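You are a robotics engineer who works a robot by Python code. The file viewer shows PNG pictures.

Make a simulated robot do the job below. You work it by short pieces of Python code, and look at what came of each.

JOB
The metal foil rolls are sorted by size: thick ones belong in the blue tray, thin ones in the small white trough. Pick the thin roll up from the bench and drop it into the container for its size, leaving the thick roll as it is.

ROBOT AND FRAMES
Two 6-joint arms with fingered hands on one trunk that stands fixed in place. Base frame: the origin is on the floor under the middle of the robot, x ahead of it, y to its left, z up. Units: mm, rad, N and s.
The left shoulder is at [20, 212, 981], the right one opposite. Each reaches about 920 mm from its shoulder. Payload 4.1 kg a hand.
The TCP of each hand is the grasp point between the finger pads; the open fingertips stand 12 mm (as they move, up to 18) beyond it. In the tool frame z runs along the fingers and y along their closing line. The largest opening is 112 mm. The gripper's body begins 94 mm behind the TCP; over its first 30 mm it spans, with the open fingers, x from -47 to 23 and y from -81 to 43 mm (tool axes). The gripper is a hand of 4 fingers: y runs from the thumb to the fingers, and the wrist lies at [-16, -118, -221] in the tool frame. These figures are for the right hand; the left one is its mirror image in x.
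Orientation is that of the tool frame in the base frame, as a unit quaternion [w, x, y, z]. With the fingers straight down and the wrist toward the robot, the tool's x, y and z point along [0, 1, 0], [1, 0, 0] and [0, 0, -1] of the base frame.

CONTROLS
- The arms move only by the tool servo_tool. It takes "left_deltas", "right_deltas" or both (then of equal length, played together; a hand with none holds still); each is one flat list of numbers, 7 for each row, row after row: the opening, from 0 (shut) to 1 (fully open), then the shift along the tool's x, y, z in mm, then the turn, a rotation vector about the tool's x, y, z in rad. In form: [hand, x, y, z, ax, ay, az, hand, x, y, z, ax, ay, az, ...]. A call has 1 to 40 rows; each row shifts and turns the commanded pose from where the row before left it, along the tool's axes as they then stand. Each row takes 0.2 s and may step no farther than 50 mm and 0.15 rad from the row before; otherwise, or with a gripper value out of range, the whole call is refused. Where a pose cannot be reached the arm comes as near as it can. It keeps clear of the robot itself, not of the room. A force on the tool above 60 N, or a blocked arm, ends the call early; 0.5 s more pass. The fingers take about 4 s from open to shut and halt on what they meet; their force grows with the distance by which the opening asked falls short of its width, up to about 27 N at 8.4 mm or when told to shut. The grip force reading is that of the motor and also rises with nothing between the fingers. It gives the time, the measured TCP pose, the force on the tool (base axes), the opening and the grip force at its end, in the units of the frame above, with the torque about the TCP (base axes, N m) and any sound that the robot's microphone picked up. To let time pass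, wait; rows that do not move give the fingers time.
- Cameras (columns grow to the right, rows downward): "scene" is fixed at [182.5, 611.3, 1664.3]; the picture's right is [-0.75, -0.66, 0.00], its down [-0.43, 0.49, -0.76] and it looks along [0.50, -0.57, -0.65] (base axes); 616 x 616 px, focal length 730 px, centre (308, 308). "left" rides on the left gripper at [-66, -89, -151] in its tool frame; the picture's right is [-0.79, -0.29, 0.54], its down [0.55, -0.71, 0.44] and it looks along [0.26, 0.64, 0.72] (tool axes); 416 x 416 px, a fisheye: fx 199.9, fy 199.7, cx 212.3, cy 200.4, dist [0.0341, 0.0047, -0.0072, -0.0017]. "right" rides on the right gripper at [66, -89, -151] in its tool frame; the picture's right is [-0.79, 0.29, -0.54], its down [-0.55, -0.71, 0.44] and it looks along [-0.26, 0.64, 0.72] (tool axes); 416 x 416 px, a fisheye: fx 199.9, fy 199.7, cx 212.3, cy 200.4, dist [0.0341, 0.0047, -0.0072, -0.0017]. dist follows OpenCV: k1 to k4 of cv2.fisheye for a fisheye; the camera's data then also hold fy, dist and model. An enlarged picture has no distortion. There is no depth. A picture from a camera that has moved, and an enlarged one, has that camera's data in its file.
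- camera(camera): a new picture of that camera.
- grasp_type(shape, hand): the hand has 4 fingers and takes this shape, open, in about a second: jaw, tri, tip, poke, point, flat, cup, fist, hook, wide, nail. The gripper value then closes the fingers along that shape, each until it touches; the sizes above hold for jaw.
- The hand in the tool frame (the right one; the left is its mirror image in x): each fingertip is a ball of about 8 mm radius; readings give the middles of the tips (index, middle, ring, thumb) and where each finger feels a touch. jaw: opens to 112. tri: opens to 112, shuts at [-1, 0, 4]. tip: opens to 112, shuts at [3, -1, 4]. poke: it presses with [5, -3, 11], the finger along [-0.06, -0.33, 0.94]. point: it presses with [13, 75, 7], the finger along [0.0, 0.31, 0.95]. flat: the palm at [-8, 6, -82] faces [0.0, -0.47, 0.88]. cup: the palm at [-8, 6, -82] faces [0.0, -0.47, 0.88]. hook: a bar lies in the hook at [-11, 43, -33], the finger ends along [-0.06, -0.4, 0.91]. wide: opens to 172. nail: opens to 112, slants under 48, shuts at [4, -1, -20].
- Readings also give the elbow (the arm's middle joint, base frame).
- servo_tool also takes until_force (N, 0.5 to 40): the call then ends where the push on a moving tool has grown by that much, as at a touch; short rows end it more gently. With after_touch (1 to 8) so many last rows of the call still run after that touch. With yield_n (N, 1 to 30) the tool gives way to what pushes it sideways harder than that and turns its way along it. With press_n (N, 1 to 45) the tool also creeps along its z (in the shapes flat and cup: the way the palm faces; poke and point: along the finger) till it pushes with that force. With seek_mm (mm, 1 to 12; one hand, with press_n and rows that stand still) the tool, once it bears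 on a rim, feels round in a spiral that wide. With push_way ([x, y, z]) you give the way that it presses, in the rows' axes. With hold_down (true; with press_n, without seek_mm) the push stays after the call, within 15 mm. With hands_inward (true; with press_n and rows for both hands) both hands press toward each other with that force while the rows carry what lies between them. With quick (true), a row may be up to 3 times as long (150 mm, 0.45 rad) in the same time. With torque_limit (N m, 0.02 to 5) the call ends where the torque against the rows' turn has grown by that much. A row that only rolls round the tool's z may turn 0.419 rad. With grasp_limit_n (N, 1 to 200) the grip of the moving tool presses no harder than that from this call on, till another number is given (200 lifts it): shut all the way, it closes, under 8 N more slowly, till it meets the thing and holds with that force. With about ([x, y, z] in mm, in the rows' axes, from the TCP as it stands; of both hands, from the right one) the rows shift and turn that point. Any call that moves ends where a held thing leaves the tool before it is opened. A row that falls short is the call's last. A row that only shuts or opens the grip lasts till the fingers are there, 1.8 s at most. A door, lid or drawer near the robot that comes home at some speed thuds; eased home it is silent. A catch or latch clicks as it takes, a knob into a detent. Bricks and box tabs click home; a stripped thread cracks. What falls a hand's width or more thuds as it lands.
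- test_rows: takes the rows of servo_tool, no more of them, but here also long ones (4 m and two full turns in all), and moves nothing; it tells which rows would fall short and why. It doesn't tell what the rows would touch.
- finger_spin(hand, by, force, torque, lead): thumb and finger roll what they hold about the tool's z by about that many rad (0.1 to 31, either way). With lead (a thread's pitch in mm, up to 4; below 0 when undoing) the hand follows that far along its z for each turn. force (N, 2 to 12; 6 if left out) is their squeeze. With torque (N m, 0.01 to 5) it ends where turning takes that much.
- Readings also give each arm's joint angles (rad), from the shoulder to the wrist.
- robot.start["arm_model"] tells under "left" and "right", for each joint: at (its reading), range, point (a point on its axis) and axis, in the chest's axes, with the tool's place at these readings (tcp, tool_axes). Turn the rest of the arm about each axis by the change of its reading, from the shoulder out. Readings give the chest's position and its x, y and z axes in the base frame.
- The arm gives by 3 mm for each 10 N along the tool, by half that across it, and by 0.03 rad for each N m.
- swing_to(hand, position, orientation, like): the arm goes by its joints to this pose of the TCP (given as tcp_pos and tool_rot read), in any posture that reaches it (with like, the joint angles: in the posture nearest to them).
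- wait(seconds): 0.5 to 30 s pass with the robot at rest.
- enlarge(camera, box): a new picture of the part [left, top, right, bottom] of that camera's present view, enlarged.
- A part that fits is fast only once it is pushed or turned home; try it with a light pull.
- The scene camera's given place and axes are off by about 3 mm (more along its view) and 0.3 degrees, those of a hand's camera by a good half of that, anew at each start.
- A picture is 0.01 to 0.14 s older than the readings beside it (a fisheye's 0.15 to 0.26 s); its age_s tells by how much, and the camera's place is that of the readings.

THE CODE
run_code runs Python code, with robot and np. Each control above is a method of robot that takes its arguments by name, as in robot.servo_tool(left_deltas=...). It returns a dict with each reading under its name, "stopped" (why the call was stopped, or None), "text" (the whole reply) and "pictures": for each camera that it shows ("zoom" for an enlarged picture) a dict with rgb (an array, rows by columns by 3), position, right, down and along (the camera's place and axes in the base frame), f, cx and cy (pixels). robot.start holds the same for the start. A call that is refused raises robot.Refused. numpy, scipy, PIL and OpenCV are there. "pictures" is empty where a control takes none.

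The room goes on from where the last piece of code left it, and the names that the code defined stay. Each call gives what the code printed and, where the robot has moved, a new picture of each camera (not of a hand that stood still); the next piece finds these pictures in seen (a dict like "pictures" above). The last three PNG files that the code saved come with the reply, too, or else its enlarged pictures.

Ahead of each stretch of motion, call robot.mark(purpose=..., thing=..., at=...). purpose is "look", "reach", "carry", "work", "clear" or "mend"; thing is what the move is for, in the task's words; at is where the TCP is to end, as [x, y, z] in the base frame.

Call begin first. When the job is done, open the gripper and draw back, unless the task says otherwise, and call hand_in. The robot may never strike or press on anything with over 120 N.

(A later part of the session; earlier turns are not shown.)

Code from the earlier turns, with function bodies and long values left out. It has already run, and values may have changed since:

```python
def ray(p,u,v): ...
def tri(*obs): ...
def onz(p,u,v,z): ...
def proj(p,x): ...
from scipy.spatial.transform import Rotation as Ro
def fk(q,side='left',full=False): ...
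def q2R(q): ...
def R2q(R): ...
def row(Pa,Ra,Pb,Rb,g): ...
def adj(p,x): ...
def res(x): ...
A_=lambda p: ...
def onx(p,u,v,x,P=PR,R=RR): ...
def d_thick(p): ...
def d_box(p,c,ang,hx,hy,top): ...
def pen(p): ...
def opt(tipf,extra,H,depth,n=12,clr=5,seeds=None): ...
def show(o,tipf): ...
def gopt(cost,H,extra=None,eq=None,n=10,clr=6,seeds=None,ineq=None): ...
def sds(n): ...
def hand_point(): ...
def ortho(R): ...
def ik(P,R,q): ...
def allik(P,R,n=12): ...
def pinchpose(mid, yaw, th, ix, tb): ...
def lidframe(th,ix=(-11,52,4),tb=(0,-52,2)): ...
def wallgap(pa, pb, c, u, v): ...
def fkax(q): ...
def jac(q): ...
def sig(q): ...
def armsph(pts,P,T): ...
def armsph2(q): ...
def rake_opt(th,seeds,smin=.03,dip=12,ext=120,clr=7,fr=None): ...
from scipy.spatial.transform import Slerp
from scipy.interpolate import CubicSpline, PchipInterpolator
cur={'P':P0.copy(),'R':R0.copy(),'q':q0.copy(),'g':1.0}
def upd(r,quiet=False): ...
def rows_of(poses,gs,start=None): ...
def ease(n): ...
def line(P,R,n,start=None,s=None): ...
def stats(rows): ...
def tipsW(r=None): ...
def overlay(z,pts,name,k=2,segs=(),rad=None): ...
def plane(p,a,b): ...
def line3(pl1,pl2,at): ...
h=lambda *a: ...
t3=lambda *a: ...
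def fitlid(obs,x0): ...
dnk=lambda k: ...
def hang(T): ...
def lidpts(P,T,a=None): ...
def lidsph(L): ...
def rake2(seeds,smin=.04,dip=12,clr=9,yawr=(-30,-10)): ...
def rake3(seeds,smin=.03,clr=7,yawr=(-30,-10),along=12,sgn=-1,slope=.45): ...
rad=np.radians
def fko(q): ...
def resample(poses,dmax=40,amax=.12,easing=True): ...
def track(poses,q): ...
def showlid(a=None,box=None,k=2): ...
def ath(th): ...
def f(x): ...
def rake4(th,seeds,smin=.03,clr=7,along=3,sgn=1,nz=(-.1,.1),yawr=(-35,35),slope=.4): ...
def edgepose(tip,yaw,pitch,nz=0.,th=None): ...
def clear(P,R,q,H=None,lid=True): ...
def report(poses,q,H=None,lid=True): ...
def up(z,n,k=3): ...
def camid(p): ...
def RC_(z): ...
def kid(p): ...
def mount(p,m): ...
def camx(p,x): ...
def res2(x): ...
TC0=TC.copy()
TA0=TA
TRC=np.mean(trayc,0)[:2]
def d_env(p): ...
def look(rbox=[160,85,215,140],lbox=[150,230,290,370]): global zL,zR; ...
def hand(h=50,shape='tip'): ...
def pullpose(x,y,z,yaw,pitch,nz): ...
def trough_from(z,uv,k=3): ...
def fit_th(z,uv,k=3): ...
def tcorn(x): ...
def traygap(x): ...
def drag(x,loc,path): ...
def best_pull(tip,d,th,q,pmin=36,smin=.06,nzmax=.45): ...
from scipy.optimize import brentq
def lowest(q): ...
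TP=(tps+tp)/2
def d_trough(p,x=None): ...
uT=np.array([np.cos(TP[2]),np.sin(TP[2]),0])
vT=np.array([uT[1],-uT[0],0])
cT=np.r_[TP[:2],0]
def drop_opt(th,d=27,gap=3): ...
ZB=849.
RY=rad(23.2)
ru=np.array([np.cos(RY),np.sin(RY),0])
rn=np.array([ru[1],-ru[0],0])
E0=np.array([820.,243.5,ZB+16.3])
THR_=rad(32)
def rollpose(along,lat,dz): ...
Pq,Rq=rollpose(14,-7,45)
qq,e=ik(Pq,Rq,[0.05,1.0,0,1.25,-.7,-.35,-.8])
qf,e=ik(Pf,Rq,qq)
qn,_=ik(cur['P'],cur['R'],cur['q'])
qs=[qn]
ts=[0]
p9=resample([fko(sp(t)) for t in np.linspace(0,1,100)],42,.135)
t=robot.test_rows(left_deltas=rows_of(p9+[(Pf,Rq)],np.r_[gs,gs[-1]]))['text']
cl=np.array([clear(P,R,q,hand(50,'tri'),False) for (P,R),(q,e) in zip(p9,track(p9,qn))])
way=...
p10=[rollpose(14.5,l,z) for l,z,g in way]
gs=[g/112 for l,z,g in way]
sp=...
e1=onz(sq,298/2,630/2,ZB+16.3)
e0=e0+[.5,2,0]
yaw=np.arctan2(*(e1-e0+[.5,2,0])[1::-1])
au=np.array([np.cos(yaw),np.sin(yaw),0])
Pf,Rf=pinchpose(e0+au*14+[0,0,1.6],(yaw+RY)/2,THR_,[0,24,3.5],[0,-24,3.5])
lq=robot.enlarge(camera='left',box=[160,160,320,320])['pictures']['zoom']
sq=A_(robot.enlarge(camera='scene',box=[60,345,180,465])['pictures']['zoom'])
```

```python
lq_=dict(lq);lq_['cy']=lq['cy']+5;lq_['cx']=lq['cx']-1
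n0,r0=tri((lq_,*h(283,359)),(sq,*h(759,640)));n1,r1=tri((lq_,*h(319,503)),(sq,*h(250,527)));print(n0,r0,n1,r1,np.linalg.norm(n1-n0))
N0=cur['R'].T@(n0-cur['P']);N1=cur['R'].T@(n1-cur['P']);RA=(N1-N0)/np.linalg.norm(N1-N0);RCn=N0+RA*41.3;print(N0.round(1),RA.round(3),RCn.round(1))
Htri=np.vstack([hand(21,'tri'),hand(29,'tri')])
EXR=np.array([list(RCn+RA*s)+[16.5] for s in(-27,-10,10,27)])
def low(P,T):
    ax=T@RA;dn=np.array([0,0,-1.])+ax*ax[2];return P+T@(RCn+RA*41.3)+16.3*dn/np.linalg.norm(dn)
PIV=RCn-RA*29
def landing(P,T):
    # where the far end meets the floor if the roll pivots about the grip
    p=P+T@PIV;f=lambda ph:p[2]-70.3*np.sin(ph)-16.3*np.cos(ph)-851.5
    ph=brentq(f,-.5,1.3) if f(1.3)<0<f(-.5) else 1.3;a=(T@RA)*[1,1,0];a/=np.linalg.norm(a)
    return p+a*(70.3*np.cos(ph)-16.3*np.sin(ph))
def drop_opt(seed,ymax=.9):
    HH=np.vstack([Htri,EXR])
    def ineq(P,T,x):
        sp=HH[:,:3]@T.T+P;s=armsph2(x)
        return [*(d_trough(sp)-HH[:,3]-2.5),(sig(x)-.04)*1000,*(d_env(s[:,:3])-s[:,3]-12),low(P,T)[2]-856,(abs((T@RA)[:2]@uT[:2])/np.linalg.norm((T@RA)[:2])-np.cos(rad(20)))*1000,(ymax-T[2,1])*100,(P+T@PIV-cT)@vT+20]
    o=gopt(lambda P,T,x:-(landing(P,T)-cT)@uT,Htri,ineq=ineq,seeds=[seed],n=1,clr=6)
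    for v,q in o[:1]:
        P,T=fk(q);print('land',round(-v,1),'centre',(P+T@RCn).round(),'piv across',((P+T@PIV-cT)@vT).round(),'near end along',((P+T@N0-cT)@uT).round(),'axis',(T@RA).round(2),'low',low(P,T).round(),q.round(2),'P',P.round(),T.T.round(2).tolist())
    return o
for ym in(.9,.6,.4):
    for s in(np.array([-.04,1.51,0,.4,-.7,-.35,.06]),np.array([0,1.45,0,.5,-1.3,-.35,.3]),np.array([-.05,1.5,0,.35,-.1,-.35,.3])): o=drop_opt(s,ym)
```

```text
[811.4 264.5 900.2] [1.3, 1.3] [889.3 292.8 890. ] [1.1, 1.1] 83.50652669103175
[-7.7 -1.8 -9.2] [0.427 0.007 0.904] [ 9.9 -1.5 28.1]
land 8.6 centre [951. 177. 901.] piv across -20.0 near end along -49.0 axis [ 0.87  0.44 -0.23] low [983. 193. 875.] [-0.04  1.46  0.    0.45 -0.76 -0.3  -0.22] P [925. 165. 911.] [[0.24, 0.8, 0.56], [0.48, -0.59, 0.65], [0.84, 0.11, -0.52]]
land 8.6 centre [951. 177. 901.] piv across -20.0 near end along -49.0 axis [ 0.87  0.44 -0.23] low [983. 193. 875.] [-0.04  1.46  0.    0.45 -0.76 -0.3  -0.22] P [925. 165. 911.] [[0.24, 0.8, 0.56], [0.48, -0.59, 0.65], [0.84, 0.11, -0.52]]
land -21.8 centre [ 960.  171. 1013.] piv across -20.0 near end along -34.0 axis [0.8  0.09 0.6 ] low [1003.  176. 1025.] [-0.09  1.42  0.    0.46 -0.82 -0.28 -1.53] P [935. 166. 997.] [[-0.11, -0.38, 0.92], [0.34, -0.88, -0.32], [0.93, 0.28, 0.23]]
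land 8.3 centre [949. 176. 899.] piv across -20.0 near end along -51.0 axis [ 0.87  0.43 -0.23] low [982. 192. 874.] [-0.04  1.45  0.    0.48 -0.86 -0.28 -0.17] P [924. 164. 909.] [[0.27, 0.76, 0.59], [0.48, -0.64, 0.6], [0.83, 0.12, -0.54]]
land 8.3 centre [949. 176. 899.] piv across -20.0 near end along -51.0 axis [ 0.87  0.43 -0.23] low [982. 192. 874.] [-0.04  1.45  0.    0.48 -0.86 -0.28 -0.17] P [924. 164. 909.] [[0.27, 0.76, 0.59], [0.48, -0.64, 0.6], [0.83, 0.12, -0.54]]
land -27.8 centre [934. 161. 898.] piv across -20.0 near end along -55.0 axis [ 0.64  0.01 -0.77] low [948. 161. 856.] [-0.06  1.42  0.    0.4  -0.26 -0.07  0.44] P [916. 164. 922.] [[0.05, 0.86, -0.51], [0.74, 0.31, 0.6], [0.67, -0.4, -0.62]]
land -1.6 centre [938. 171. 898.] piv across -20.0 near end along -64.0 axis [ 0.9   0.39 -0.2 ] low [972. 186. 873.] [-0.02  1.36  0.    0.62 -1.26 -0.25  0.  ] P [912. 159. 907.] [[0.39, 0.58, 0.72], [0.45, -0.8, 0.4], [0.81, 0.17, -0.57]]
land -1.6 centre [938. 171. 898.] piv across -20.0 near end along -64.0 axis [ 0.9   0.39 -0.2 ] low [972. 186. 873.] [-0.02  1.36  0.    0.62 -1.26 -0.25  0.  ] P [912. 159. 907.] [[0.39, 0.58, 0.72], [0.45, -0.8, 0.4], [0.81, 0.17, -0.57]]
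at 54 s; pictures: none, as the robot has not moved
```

```python
HH=np.vstack([Htri,EXR])
def ineq(P,T,x):
    sp=HH[:,:3]@T.T+P;s=armsph2(x)
    return [*(d_trough(sp)-HH[:,3]-2.5),(sig(x)-.04)*1000,*(d_env(s[:,:3])-s[:,3]-12),low(P,T)[2]-856,(.7-T[2,1])*100,(P+T@PIV-cT)@vT+20,(low(P,T)-cT)@vT+19]
o=gopt(lambda P,T,x:-(landing(P,T)-cT)@uT,Htri,ineq=ineq,seeds=[np.array([-0.04,1.46,0.,0.45,-0.76,-0.3,-0.22])],n=1,clr=6)
qd=o[0][1];Pd,Rd=fko(qd);print(-o[0][0],qd.round(2),Pd.round(1),(Pd+Rd@RCn).round(),(Rd@RA).round(2),Rd.T.round(2).tolist(),(Pd+Rd@N0-cT)@uT,(Pd+Rd@PIV-cT)@vT)
Pa,Ra=cur['P'].copy(),cur['R'].copy();Pe=Pd+[-1,0,16];sl_=Slerp([0,1],Ro.from_matrix([Ra,Rd]))
bez=lambda t,a,b,c,d:(1-t)**3*a+3*(1-t)**2*t*b+3*(1-t)*t*t*c+t**3*d
dense=[(bez(t,Pa,Pa+[20,-15,30],Pe+[-22,22,20],Pe),sl_(t).as_matrix()) for t in np.linspace(0,1,50)]
p11=resample(dense,30,.11);report(p11+[(Pd,Rd)],cur['q'],HH,False)
ct=[(d_trough(HH[:,:3]@R.T+P)-HH[:,3]).min().round(1) for P,R in p11];print(ct)
t=robot.test_rows(left_deltas=rows_of(p11+[(Pd,Rd)],0))['text'];print(t)
if 'fall short' not in t and min(ct)>8 and min(clear(P,R,q,HH,False)[0] for (P,R),(q,e) in zip(p11,track(p11,cur['q'])))>6:
    upd(robot.servo_tool(left_deltas=rows_of(p11,0)));print(Pe)
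def look2(pts=()):
    global zR,zL,zS
    pts=list(pts)+list(tipsW())
    zR=RC_(robot.enlarge(camera='right',box=[148,88,200,140])['pictures']['zoom']);overlay(zR,pts,'zR.png',k=2)
    zL=robot.enlarge(camera='left',box=[150,170,320,340])['pictures']['zoom'];overlay(zL,pts,'zL.png',k=3)
    zS=A_(robot.enlarge(camera='scene',box=[60,255,200,395])['pictures']['zoom']);overlay(zS,pts,'zS.png',k=2)
look2([cur['P']+cur['R']@N0,cur['P']+cur['R']@N1]+[np.r_[c,880.5] for c in tcorn(TP).values()])
```

```text
5.060237245830966 [-0.03  1.46  0.    0.47 -0.85 -0.33 -0.1 ] [923.5 158.6 910.4] [949. 169. 899.] [ 0.88  0.4  -0.26] [[0.27, 0.81, 0.53], [0.47, -0.59, 0.66], [0.84, 0.07, -0.54]] -52.872636004682015 -14.552905653329377
[826. 265. 905.] tip  [ 0.09  0.95  0.    1.29 -1.11 -0.28 -0.61] err 0.0 sig 0.103 clr 46.0 29.7
[833. 259. 913.] tip  [ 0.08  0.96  0.    1.26 -1.09 -0.3  -0.56] err 0.0 sig 0.109 clr 43.7 35.3
[844. 247. 921.] tip  [ 0.07  0.99  0.    1.21 -1.05 -0.32 -0.5 ] err 0.0 sig 0.116 clr 40.2 43.5
[858. 232. 928.] tip  [ 0.05  1.03  0.    1.14 -1.   -0.34 -0.45] err 0.0 sig 0.12 clr 32.0 44.6
[872. 215. 933.] tip  [ 0.02  1.08  0.    1.05 -0.95 -0.35 -0.4 ] err 0.0 sig 0.122 clr 30.3 48.9
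[887. 199. 935.] tip  [ 0.    1.15  0.    0.95 -0.9  -0.35 -0.35] err 0.0 sig 0.119 clr 34.0 48.9
[900. 183. 935.] tip  [-0.02  1.22  0.    0.83 -0.85 -0.35 -0.3 ] err 0.0 sig 0.111 clr 38.7 45.9
[912. 169. 932.] tip  [-0.03  1.31  0.    0.7  -0.82 -0.34 -0.23] err 0.0 sig 0.093 clr 28.5 37.7
[920. 162. 929.] tip  [-0.04  1.37  0.    0.58 -0.81 -0.33 -0.17] err 0.0 sig 0.071 clr 18.4 31.0
[922. 159. 926.] tip  [-0.04  1.41  0.    0.52 -0.82 -0.32 -0.13] err 0.0 sig 0.055 clr 14.4 27.6
[923. 159. 910.] tip  [-0.03  1.46  0.    0.47 -0.85 -0.33 -0.1 ] err 0.0 sig 0.04 clr 6.0 11.6
[np.float64(77.9), np.float64(70.6), np.float64(59.6), np.float64(50.7), np.float64(44.5), np.float64(31.6), np.float64(23.1), np.float64(19.4), np.float64(18.7), np.float64(17.4)]
every row is in reach
left fingertips at the last pose, as now bent (base frame): [[934.0, 141.0, 918.0], [938.0, 158.0, 926.0], [866.0, 192.0, 942.0], [915.0, 173.0, 894.0]]
time_s: 56.9
left_tcp_pos: [921.4, 161.7, 926.6]
left_tool_rot: [0.193, 0.773, 0.413, 0.441]
left_force: [0.8, 0.0, -0.7]
left_wrist_torque: [0.01, 0.05, 0.0]
left_opening: 25.3
left_grasp_force: 9.6
left_shape: tri
left_fingertips: [[-8.4, 21.2, 4.2], [11.0, 19.0, 4.0], [26.7, -25.6, -63.5], [-0.6, -21.6, 2.8]]
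left_touch: [[-6.8, 14.5, 4.3], [8.4, 13.9, 5.4], -, [-1.7, -15.5, 3.6]]
left_joint angles: [-0.04, 1.398, 0.0, 0.546, -0.798, -0.335, -0.148]
left_elbow: [391.5, 207.9, 1011.4]
left joints allow a turn about the tool's z of: [0.0, 0.0]
[922.46857534 158.58109188 926.37064348]
at 57 s; pictures: scene, left, zR.png, zL.png, zS.png
```

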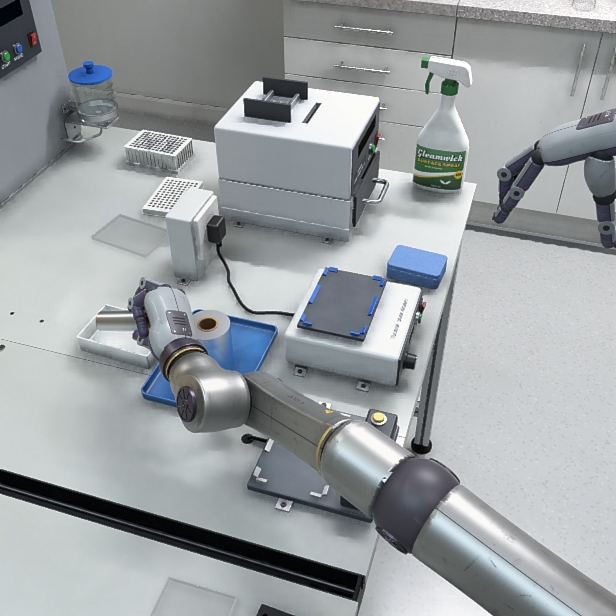

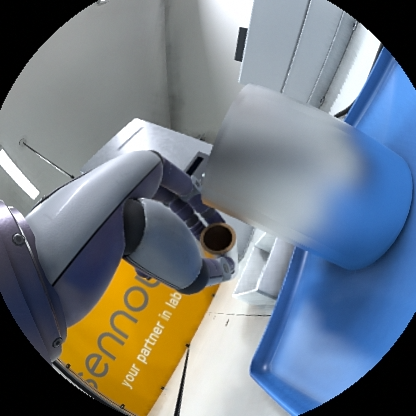

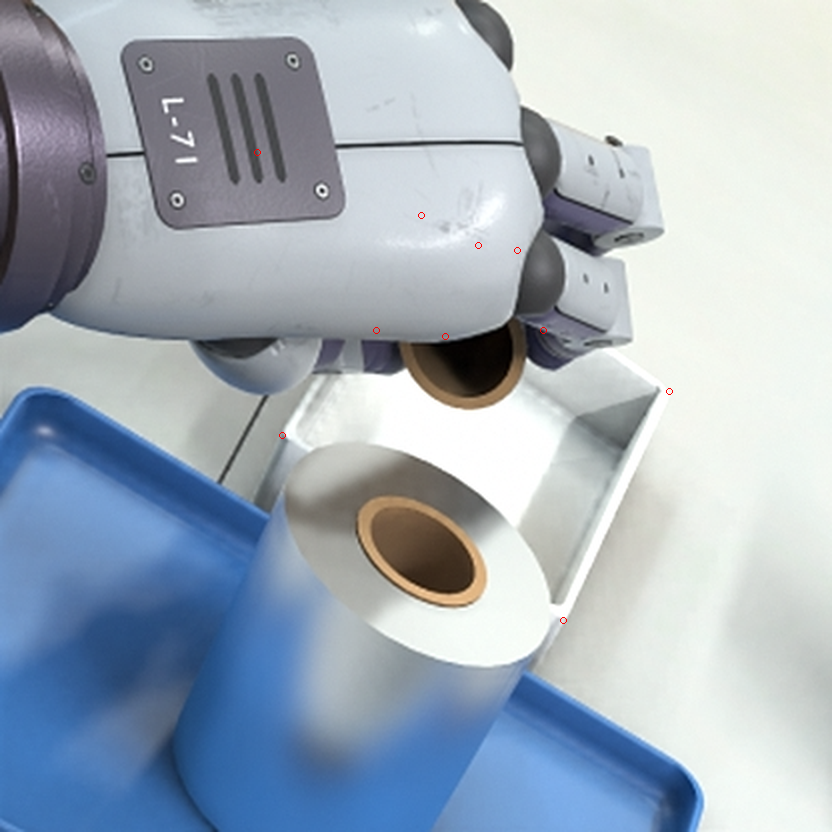

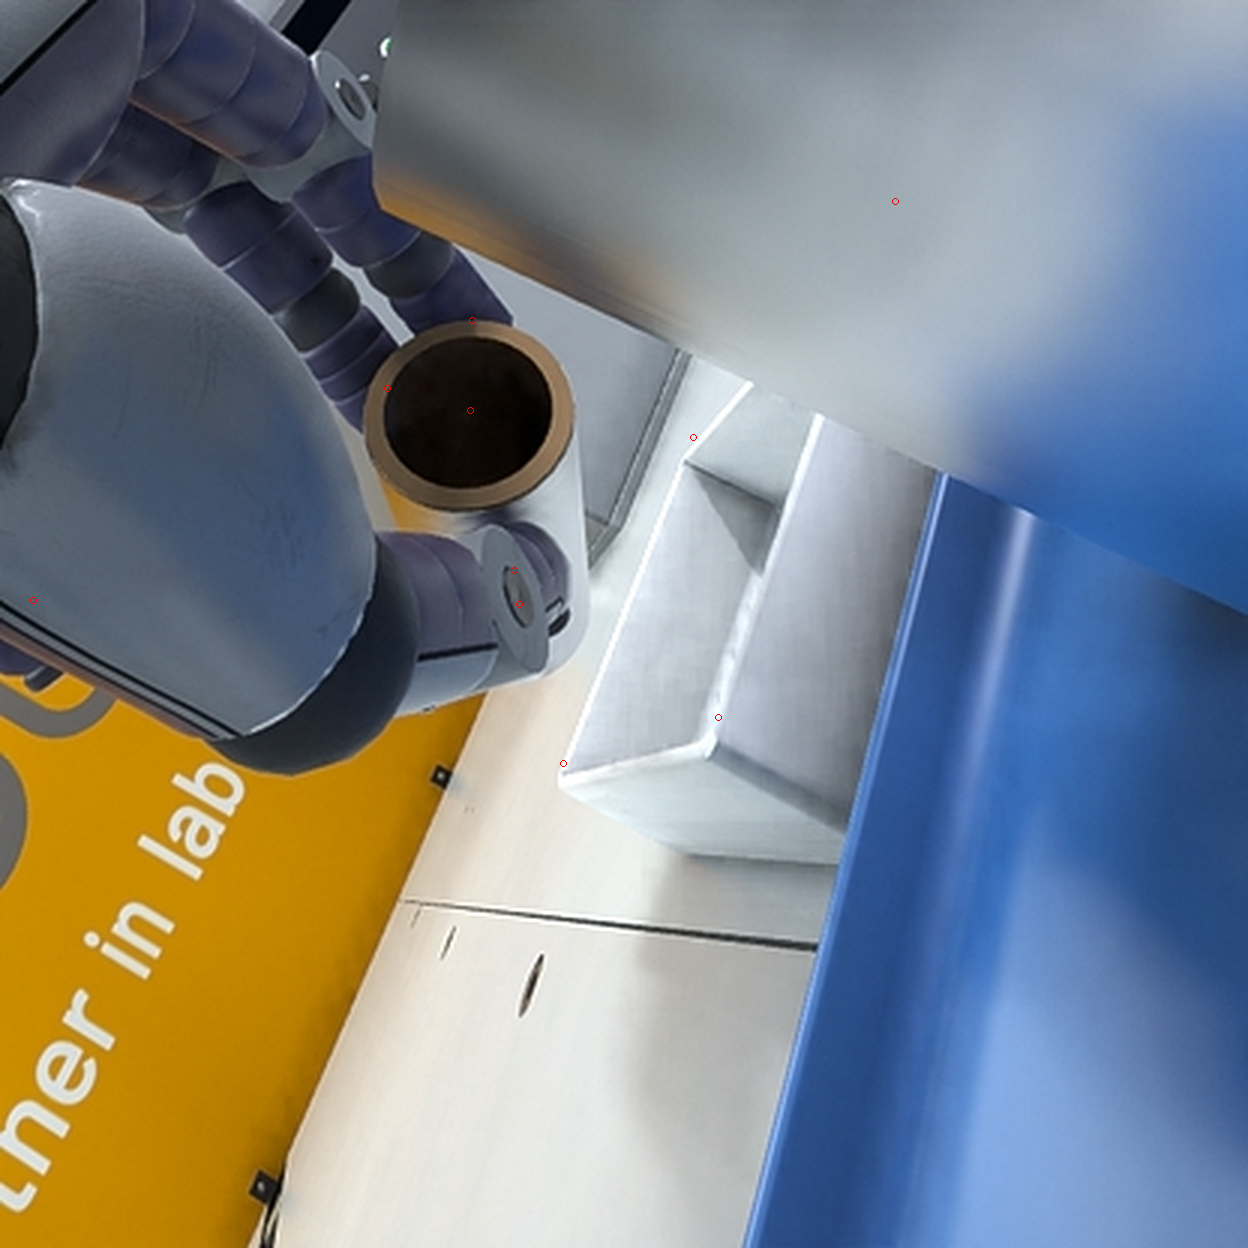

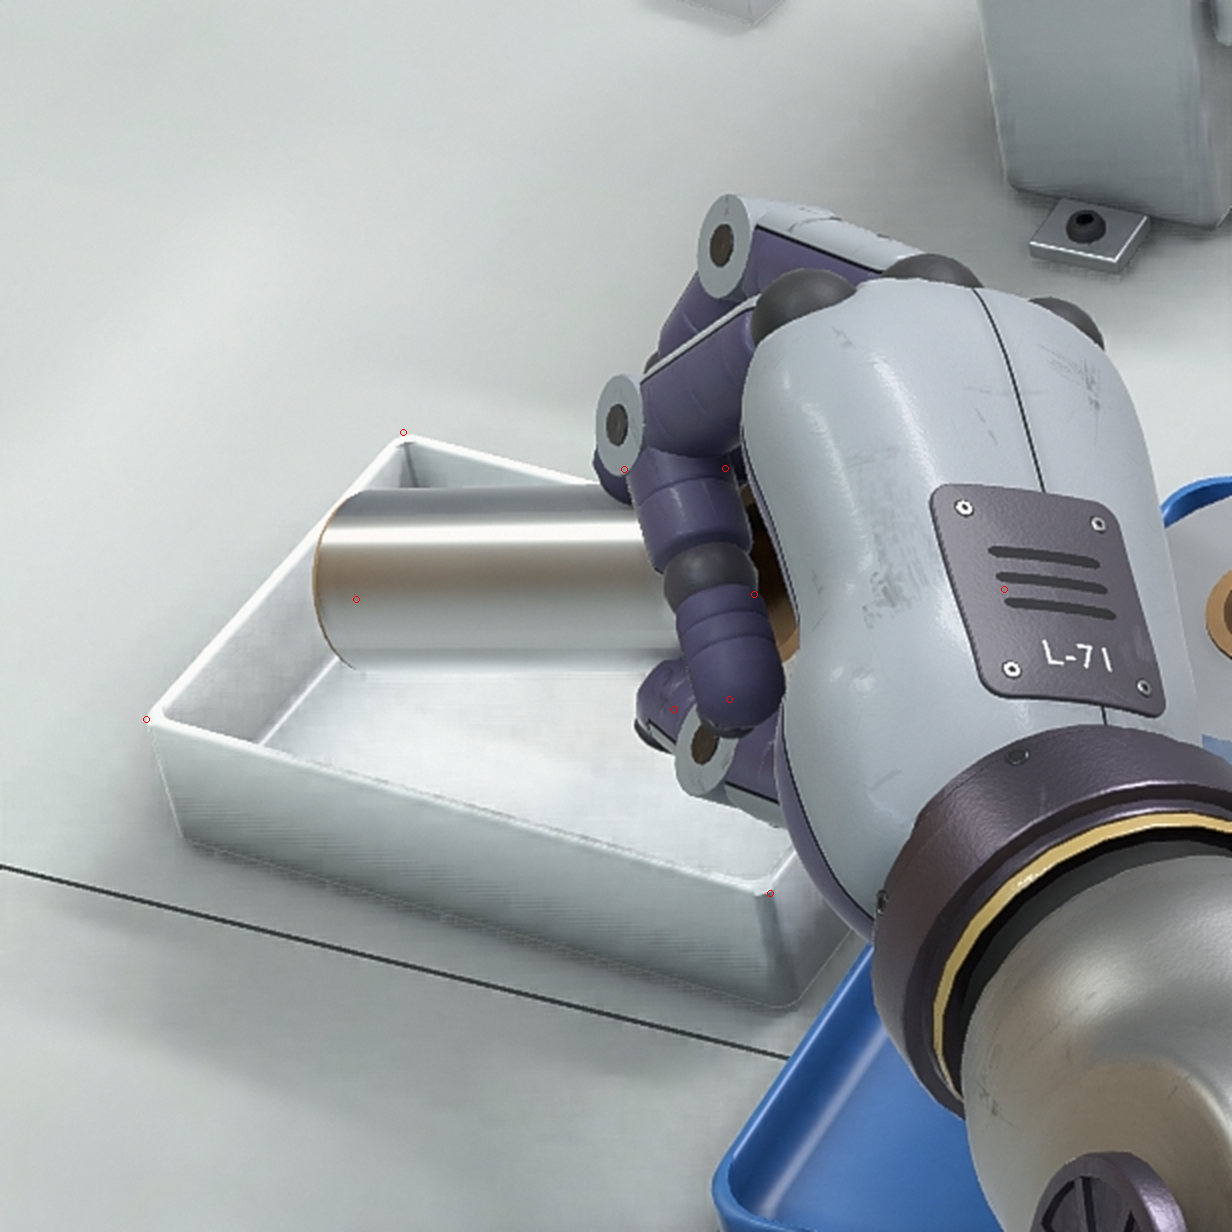

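```python
Pd2=Pd+[.5,1.5,.5]
upd(robot.servo_tool(left_deltas=rows_of(line(Pd2,Rd,3),0),until_force=4))
if not cur['r']['stopped']:
    robot.mark(purpose='clear',thing='thin roll',at=[float(x) for x in Pd2])
    upd(robot.servo_tool(left_deltas=[44/112,0,0,0,0,0,0]))
look2()
```

```text
time_s: 58.0
left_tcp_pos: [924.3, 159.4, 909.2]
left_tool_rot: [0.189, 0.776, 0.411, 0.44]
left_force: [-0.5, -0.4, 0.6]
left_wrist_torque: [-0.03, 0.01, 0.0]
left_opening: 25.3
left_grasp_force: 9.0
left_shape: tri
left_fingertips: [[-8.4, 21.2, 4.2], [11.0, 19.0, 4.0], [26.7, -25.6, -63.5], [-0.6, -21.6, 2.8]]
left_touch: [[-6.6, 15.1, 3.9], [8.1, 14.1, 6.3], -, [-1.5, -15.8, 3.8]]
left_joint angles: [-0.03, 1.466, 0.0, 0.454, -0.887, -0.318, -0.066]
left_elbow: [391.5, 202.8, 987.5]
left joints allow a turn about the tool's z of: [0.0, 0.0]
time_s: 59.5
left_tcp_pos: [924.3, 159.5, 909.2]
left_tool_rot: [0.189, 0.776, 0.411, 0.44]
left_force: [-0.3, -0.1, 0.0]
left_mean force: [0.02, 0.07, 0.03]
left_wrist_torque: [0.01, -0.01, -0.02]
left_opening: 43.5
left_grasp_force: 0.1
left_shape: tri
left_fingertips: [[-9.3, 29.7, 5.6], [10.7, 29.9, 3.9], [26.5, -20.3, -46.3], [-0.5, -30.5, 2.7]]
left_joint angles: [-0.028, 1.466, 0.0, 0.454, -0.888, -0.318, -0.066]
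left_elbow: [391.5, 202.8, 987.5]
left joints allow a turn about the tool's z of: [0.0, 0.0]
at 60 s; pictures: scene, left, zR.png, zL.png, zS.png
```

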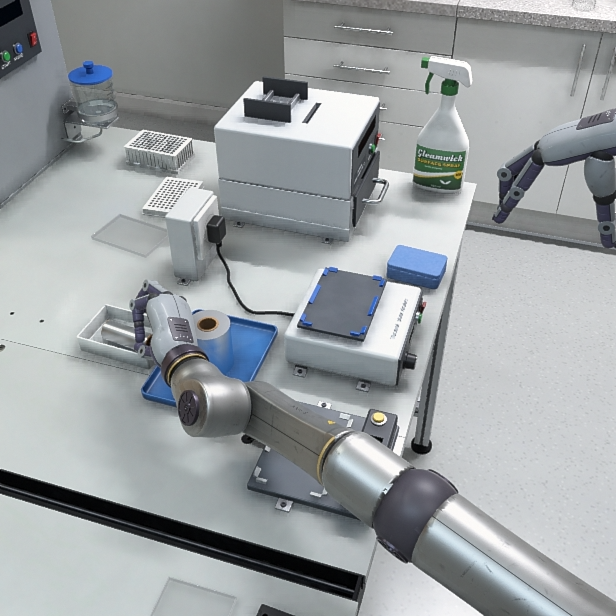

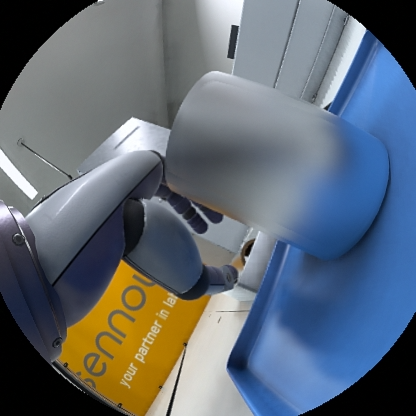

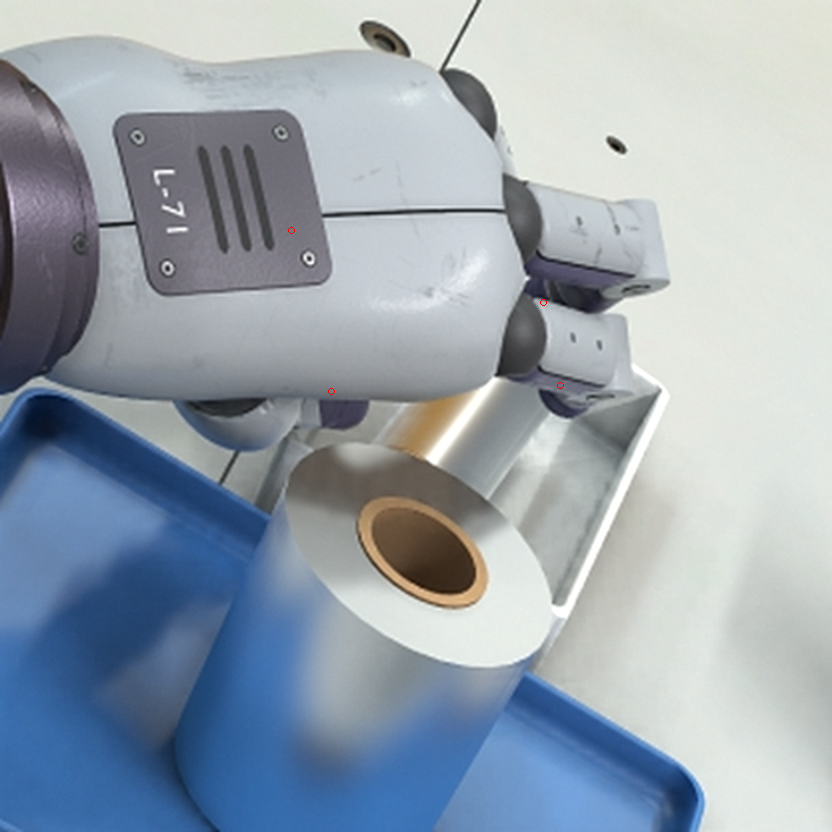

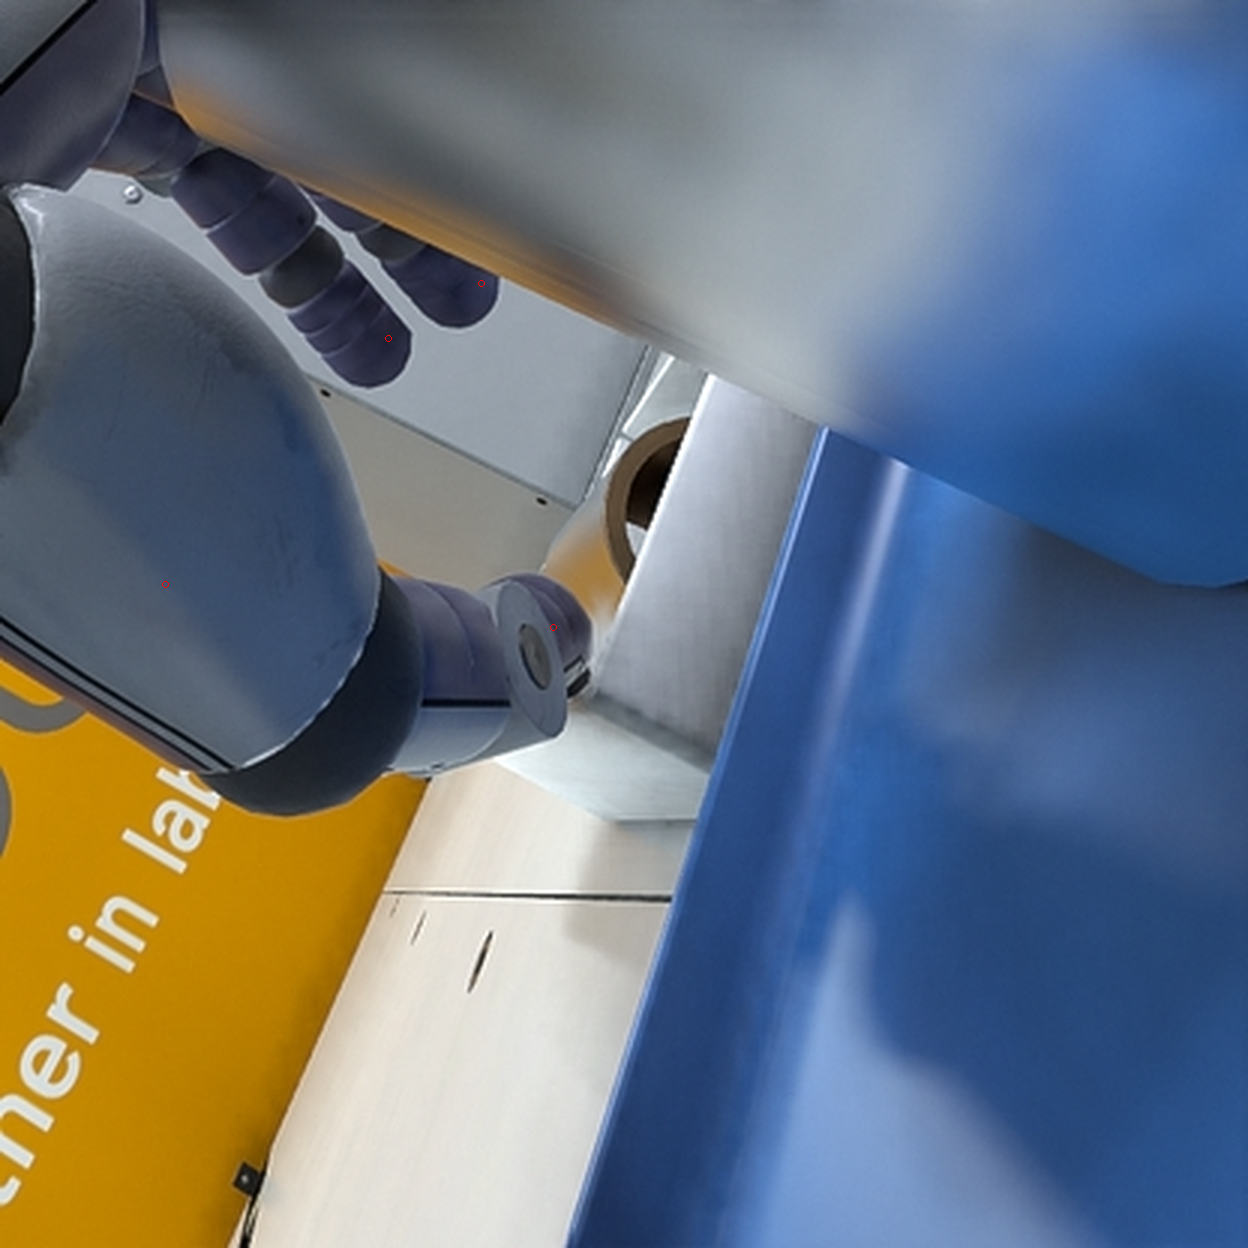

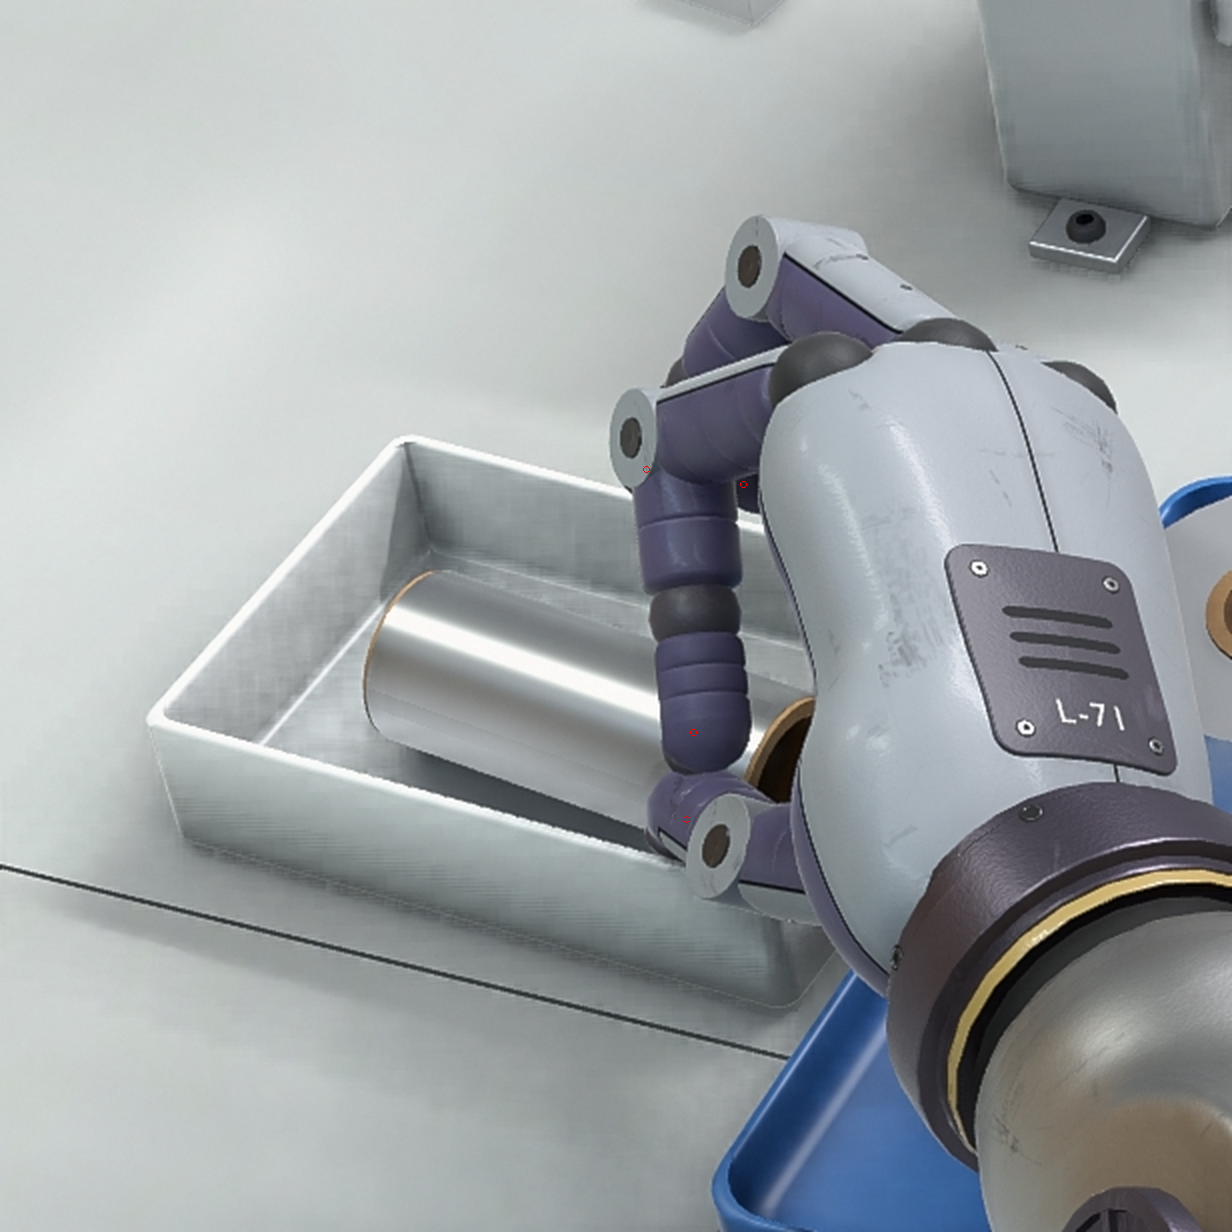

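```python
for a in(-56,-48,-40):
  for path in([(-50,22),(-22,46)],[(-55,30),(-18,45)],[(-35,64)],[(-30,66)]):
    x,c,g=drag(TP,(a,-42),path);v=np.array([np.sin(x[2]),-np.cos(x[2])])
    print(a,path,'centre',x[:2].round(),'moved',np.linalg.norm(x[:2]-TC0[:2]).round(),'turned',np.degrees(x[2]-TA0).round(),'finger',(c-8*v).round(),'gap',round(g,1))
EP=np.array([-13,72.5,-.6])
def hand_point():
    H=hand(20);sp=[h_ for h_ in H[:6]]+[np.array([0,-25,-45,11]),np.array([10,-10,-35,10])]
    for t in np.linspace(0,1,8): sp.append(np.r_[np.array([-12,32,-89])*(1-t)+EP*t,10-2*t])
    return np.vstack([sp,H[21:-3],H[-1:]])
HP=hand_point()
def pineq(P,T,x):
    s=armsph2(x);return [(sig(x)-.04)*1000,*(d_env(s[:,:3])-s[:,3]-12)]
for y in(135,145,155):
    o=gopt(lambda P,T,x:-(P+T@EP)[0],HP,eq=lambda P,T:(P+T@EP)[1:]-[y,873],ineq=pineq,seeds=[np.array([.05,1.42,0,.54,-1.3,-.25,-.07]),np.array([0,1.45,0,.4,-.5,-.15,0])],n=2,clr=6)
    for v,q in o: P,T=fk(q);print(y,round(-v),q.round(2),P.round(),T.T.round(2).tolist())
```

```text
-56 [(-50, 22), (-22, 46)] centre [1027.  142.] moved 25.0 turned -19.0 finger [952. 151.] gap 10.2
-56 [(-55, 30), (-18, 45)] centre [1030.  143.] moved 23.0 turned -14.0 finger [955. 146.] gap 10.2
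-56 [(-35, 64)] centre [1022.  141.] moved 28.0 turned -18.0 finger [948. 148.] gap 10.2
-56 [(-30, 66)] centre [1027.  140.] moved 23.0 turned -21.0 finger [953. 152.] gap 10.2
-48 [(-50, 22), (-22, 46)] centre [1027.  137.] moved 22.0 turned -22.0 finger [960. 154.] gap 10.1
-48 [(-55, 30), (-18, 45)] centre [1031.  137.] moved 19.0 turned -17.0 finger [963. 149.] gap 10.1
-48 [(-35, 64)] centre [1023.  136.] moved 25.0 turned -21.0 finger [956. 151.] gap 10.2
-48 [(-30, 66)] centre [1027.  135.] moved 21.0 turned -25.0 finger [961. 155.] gap 10.2
-40 [(-50, 22), (-22, 46)] centre [1027.  131.] moved 21.0 turned -26.0 finger [968. 157.] gap 10.1
-40 [(-55, 30), (-18, 45)] centre [1031.  131.] moved 16.0 turned -22.0 finger [971. 152.] gap 10.1
-40 [(-35, 64)] centre [1023.  130.] moved 25.0 turned -25.0 finger [964. 154.] gap 10.1
-40 [(-30, 66)] centre [1026.  129.] moved 22.0 turned -30.0 finger [969. 158.] gap 10.1
135 924 [ 0.08  1.35  0.    0.67 -1.54 -0.32  0.01] [903. 205. 868.] [[0.43, 0.38, 0.82], [0.38, -0.9, 0.21], [0.82, 0.22, -0.53]]
145 943 [ 0.02  1.39  0.    0.61 -1.23 -0.23 -0.81] [924. 212. 898.] [[0.22, -0.1, 0.97], [0.31, -0.94, -0.17], [0.93, 0.33, -0.18]]
145 940 [ 0.02  1.36  0.    0.65 -1.16 -0.17 -0.31] [910. 212. 869.] [[0.38, 0.41, 0.83], [0.48, -0.85, 0.2], [0.79, 0.32, -0.52]]
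155 945 [-0.03  1.38  0.    0.58 -0.76 -0.07 -0.89] [915. 222. 881.] [[0.32, 0.24, 0.92], [0.48, -0.87, 0.06], [0.81, 0.42, -0.4]]
155 945 [-0.02  1.38  0.    0.6  -0.8  -0.08 -0.6 ] [910. 219. 867.] [[0.35, 0.47, 0.81], [0.55, -0.8, 0.22], [0.76, 0.37, -0.54]]
at 60 s; pictures: none, as the robot has not moved
```

```python
HO=np.vstack([hand(64,'tri'),[[-16,45,-41,11]]]);EI=np.array([-12,63.5,5.5])
for y in(142,150):
    o=gopt(lambda P,T,x:-(P+T@EI)[0],HO,eq=lambda P,T:(P+T@EI)[1:]-[y,874],ineq=pineq,seeds=[np.array([0.02,1.39,0.,0.61,-1.23,-0.23,-0.81]),np.array([0.02,1.36,0.,0.65,-1.16,-0.17,-0.5])],n=2,clr=7)
    for v,q in o: P,T=fk(q);print(y,round(-v),q.round(2),P.round(),T.T.round(2).tolist())
qe=o[0][1];Pe,Re=fko(qe)
u2=uT[:2];v2=vT[:2];f0=TP[:2]-55*u2-50*v2;print(f0)
fpath=[f0-8*np.array([np.cos(rad(-55)),np.sin(rad(-55))])]
for d,s in((-55,8),(-55,9),(-55,9),(-45,9),(-25,9),(-18,9),(-18,8),(-15,6)): fpath.append(fpath[-1]+s*np.array([np.cos(rad(d)),np.sin(rad(d))]))
print(np.round(fpath))
x,c,g=drag(TP,(-55,-42),[(-55,18),(-45,9),(-25,9),(-18,17),(-15,6)]);print(x[:2],np.linalg.norm(x[:2]-TC0[:2]),np.degrees(x[2]-TA0))
pp=[(np.r_[f,874]-Re@EI,Re) for f in fpath];report(pp,qe,HO,False)
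```

```text
142 920 [ 0.11  1.35  0.    0.64 -1.64 -0.4  -0.  ] [902. 204. 876.] [[0.42, 0.29, 0.86], [0.29, -0.94, 0.17], [0.86, 0.18, -0.48]]
142 919 [ 0.11  1.35  0.    0.64 -1.67 -0.42 -0.13] [904. 204. 883.] [[0.37, 0.14, 0.92], [0.22, -0.97, 0.06], [0.9, 0.18, -0.39]]
150 936 [ 0.06  1.37  0.    0.64 -1.44 -0.3  -0.55] [918. 209. 894.] [[0.27, -0.03, 0.96], [0.26, -0.96, -0.11], [0.93, 0.28, -0.25]]
150 934 [ 0.06  1.36  0.    0.66 -1.41 -0.27 -0.17] [910. 210. 876.] [[0.39, 0.33, 0.86], [0.39, -0.9, 0.17], [0.84, 0.27, -0.48]]
[898.10446212 186.02047624]
[[894. 193.]
 [898. 186.]
 [903. 179.]
 [908. 171.]
 [915. 165.]
 [923. 161.]
 [932. 158.]
 [939. 156.]
 [945. 154.]]
[1016.89874868  143.96443817] 34.12931422911948 -19.074404483925328
[875. 252. 894.] tip  [ 0.08  1.13  0.    1.08 -0.93 -0.4  -1.1 ] err 0.0 sig 0.145 clr 31.4 7.0
[880. 245. 894.] tip  [ 0.07  1.15  0.    1.05 -0.94 -0.39 -1.08] err 0.0 sig 0.138 clr 26.8 7.0
[885. 238. 894.] tip  [ 0.06  1.17  0.    1.02 -0.95 -0.37 -1.06] err 0.0 sig 0.13 clr 22.4 7.0
[890. 230. 894.] tip  [ 0.05  1.19  0.    0.97 -0.98 -0.36 -1.03] err 0.0 sig 0.121 clr 17.1 7.0
[896. 224. 894.] tip  [ 0.04  1.22  0.    0.92 -1.02 -0.34 -0.97] err 0.0 sig 0.108 clr 14.1 7.0
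[904. 220. 894.] tip  [ 0.05  1.27  0.    0.84 -1.13 -0.32 -0.86] err 0.0 sig 0.087 clr 13.1 7.0
[913. 217. 894.] tip  [ 0.06  1.32  0.    0.72 -1.31 -0.31 -0.68] err 0.0 sig 0.06 clr 14.0 7.0
[921. 215. 894.] tip  [ 0.1   1.44  0.    0.46 -1.76 -0.34 -0.22] err 0.1 sig 0.0 clr 13.1 7.0
[926. 213. 894.] tip  [ 0.09  1.45  0.    0.46 -1.72 -0.33 -0.26] err 5.0 sig 0.0 clr 12.5 7.0
at 60 s; pictures: none, as the robot has not moved
```

```python
qe=np.array([0.02,1.39,0.,0.61,-1.23,-0.23,-0.81]);Pe,Re=fko(qe)
Ps=np.r_[fpath[0]+[-3,4],900]-Re@EP
Pa,Ra=cur['P'].copy(),cur['R'].copy();sl_=Slerp([0,1],Ro.from_matrix([Ra,Re]))
dense=[(bez(t,Pa,Pa+[-3,5,32],Ps+[15,-35,16],Ps),sl_(t*t*(3-2*t)).as_matrix()) for t in np.linspace(0,1,50)]
p12=resample(dense,28,.12);H3=hand(30,'tri');report(p12,cur['q'],H3,False)
ct=[(d_trough(H3[:,:3]@R.T+P)-H3[:,3]).min().round(1) for P,R in p12];print(ct)
t=robot.test_rows(left_deltas=rows_of(p12,44/112))['text'];print(t)
if 'fall short' not in t and min(ct)>2 and min(clear(P,R,q,H3,False)[0] for (P,R),(q,e) in zip(p12,track(p12,cur['q'])))>6:
    robot.mark(purpose='reach',thing='small white trough',at=[float(x) for x in Ps-[0,0,27]])
    upd(robot.servo_tool(left_deltas=rows_of(p12,44/112)),True);print(cur['r']['stopped'])
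    upd(robot.grasp_type(shape='point',hand='left'))
    zS=A_(robot.enlarge(camera='scene',box=[50,280,230,460])['pictures']['zoom']);overlay(zS,list(np.c_[HP[:,:3]@cur['R'].T+cur['P'],HP[:,3]]),'zS.png',k=2)
    zR=RC_(robot.enlarge(camera='right',box=[115,70,200,155])['pictures']['zoom']);overlay(zR,list(np.c_[HP[8:16,:3]@cur['R'].T+cur['P'],HP[8:16,3]]),'zR.png',k=3)
```

```text
[923. 162. 917.] tip  [-0.03  1.43  0.    0.5  -0.86 -0.32 -0.11] err 0.0 sig 0.047 clr 12.8 18.2
[920. 168. 924.] tip  [-0.03  1.37  0.    0.6  -0.83 -0.34 -0.23] err 0.0 sig 0.073 clr 20.0 22.9
[915. 176. 929.] tip  [-0.03  1.32  0.    0.68 -0.82 -0.34 -0.36] err 0.0 sig 0.092 clr 24.0 27.1
[911. 184. 932.] tip  [-0.02  1.28  0.    0.75 -0.82 -0.35 -0.47] err 0.0 sig 0.104 clr 25.2 33.5
[907. 192. 934.] tip  [-0.02  1.24  0.    0.81 -0.82 -0.35 -0.58] err 0.0 sig 0.112 clr 23.6 40.8
[902. 201. 935.] tip  [-0.01  1.21  0.    0.86 -0.82 -0.34 -0.7 ] err 0.0 sig 0.119 clr 19.7 40.8
[898. 210. 936.] tip  [-0.01  1.18  0.    0.91 -0.81 -0.34 -0.82] err 0.0 sig 0.124 clr 16.2 40.7
[893. 219. 935.] tip  [-0.    1.15  0.    0.96 -0.8  -0.34 -0.94] err 0.0 sig 0.128 clr 16.3 40.6
[888. 230. 934.] tip  [ 0.01  1.13  0.    1.   -0.79 -0.33 -1.07] err 0.0 sig 0.132 clr 22.7 40.4
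[882. 243. 932.] tip  [ 0.02  1.1   0.    1.05 -0.77 -0.33 -1.21] err 0.0 sig 0.138 clr 27.2 39.4
[875. 256. 928.] tip  [ 0.04  1.08  0.    1.1  -0.75 -0.35 -1.3 ] err 0.0 sig 0.145 clr 35.0 36.8
[872. 263. 925.] tip  [ 0.05  1.07  0.    1.12 -0.76 -0.36 -1.32] err 0.0 sig 0.15 clr 40.9 34.2
[np.float64(7.9), np.float64(17.3), np.float64(28.0), np.float64(38.2), np.float64(48.3), np.float64(46.2), np.float64(42.9), np.float64(40.7), np.float64(41.1), np.float64(42.5), np.float64(48.3), np.float64(52.5)]
every row is in reach
left fingertips at the last pose, as now bent (base frame): [[884.0, 237.0, 911.0], [888.0, 234.0, 931.0], [829.0, 264.0, 964.0], [866.0, 292.0, 931.0]]
None
time_s: 63.9
left_tcp_pos: [873.2, 262.4, 926.2]
left_tool_rot: [-0.164, 0.764, 0.063, 0.62]
left_force: [0.5, 0.5, -0.3]
left_wrist_torque: [0.0, -0.03, 0.01]
left_opening: 0.1
left_grasp_force: 0.0
left_shape: point
left_fingertips: [[-13.6, 77.6, -2.7], [10.9, -24.6, -46.3], [27.1, -27.5, -52.0], [-20.5, 37.0, -30.1]]
left_joint angles: [0.049, 1.07, 0.0, 1.121, -0.763, -0.363, -1.314]
left_elbow: [363.8, 277.7, 1114.4]
at 64 s; pictures: scene, left, zS.png, zR.png
```

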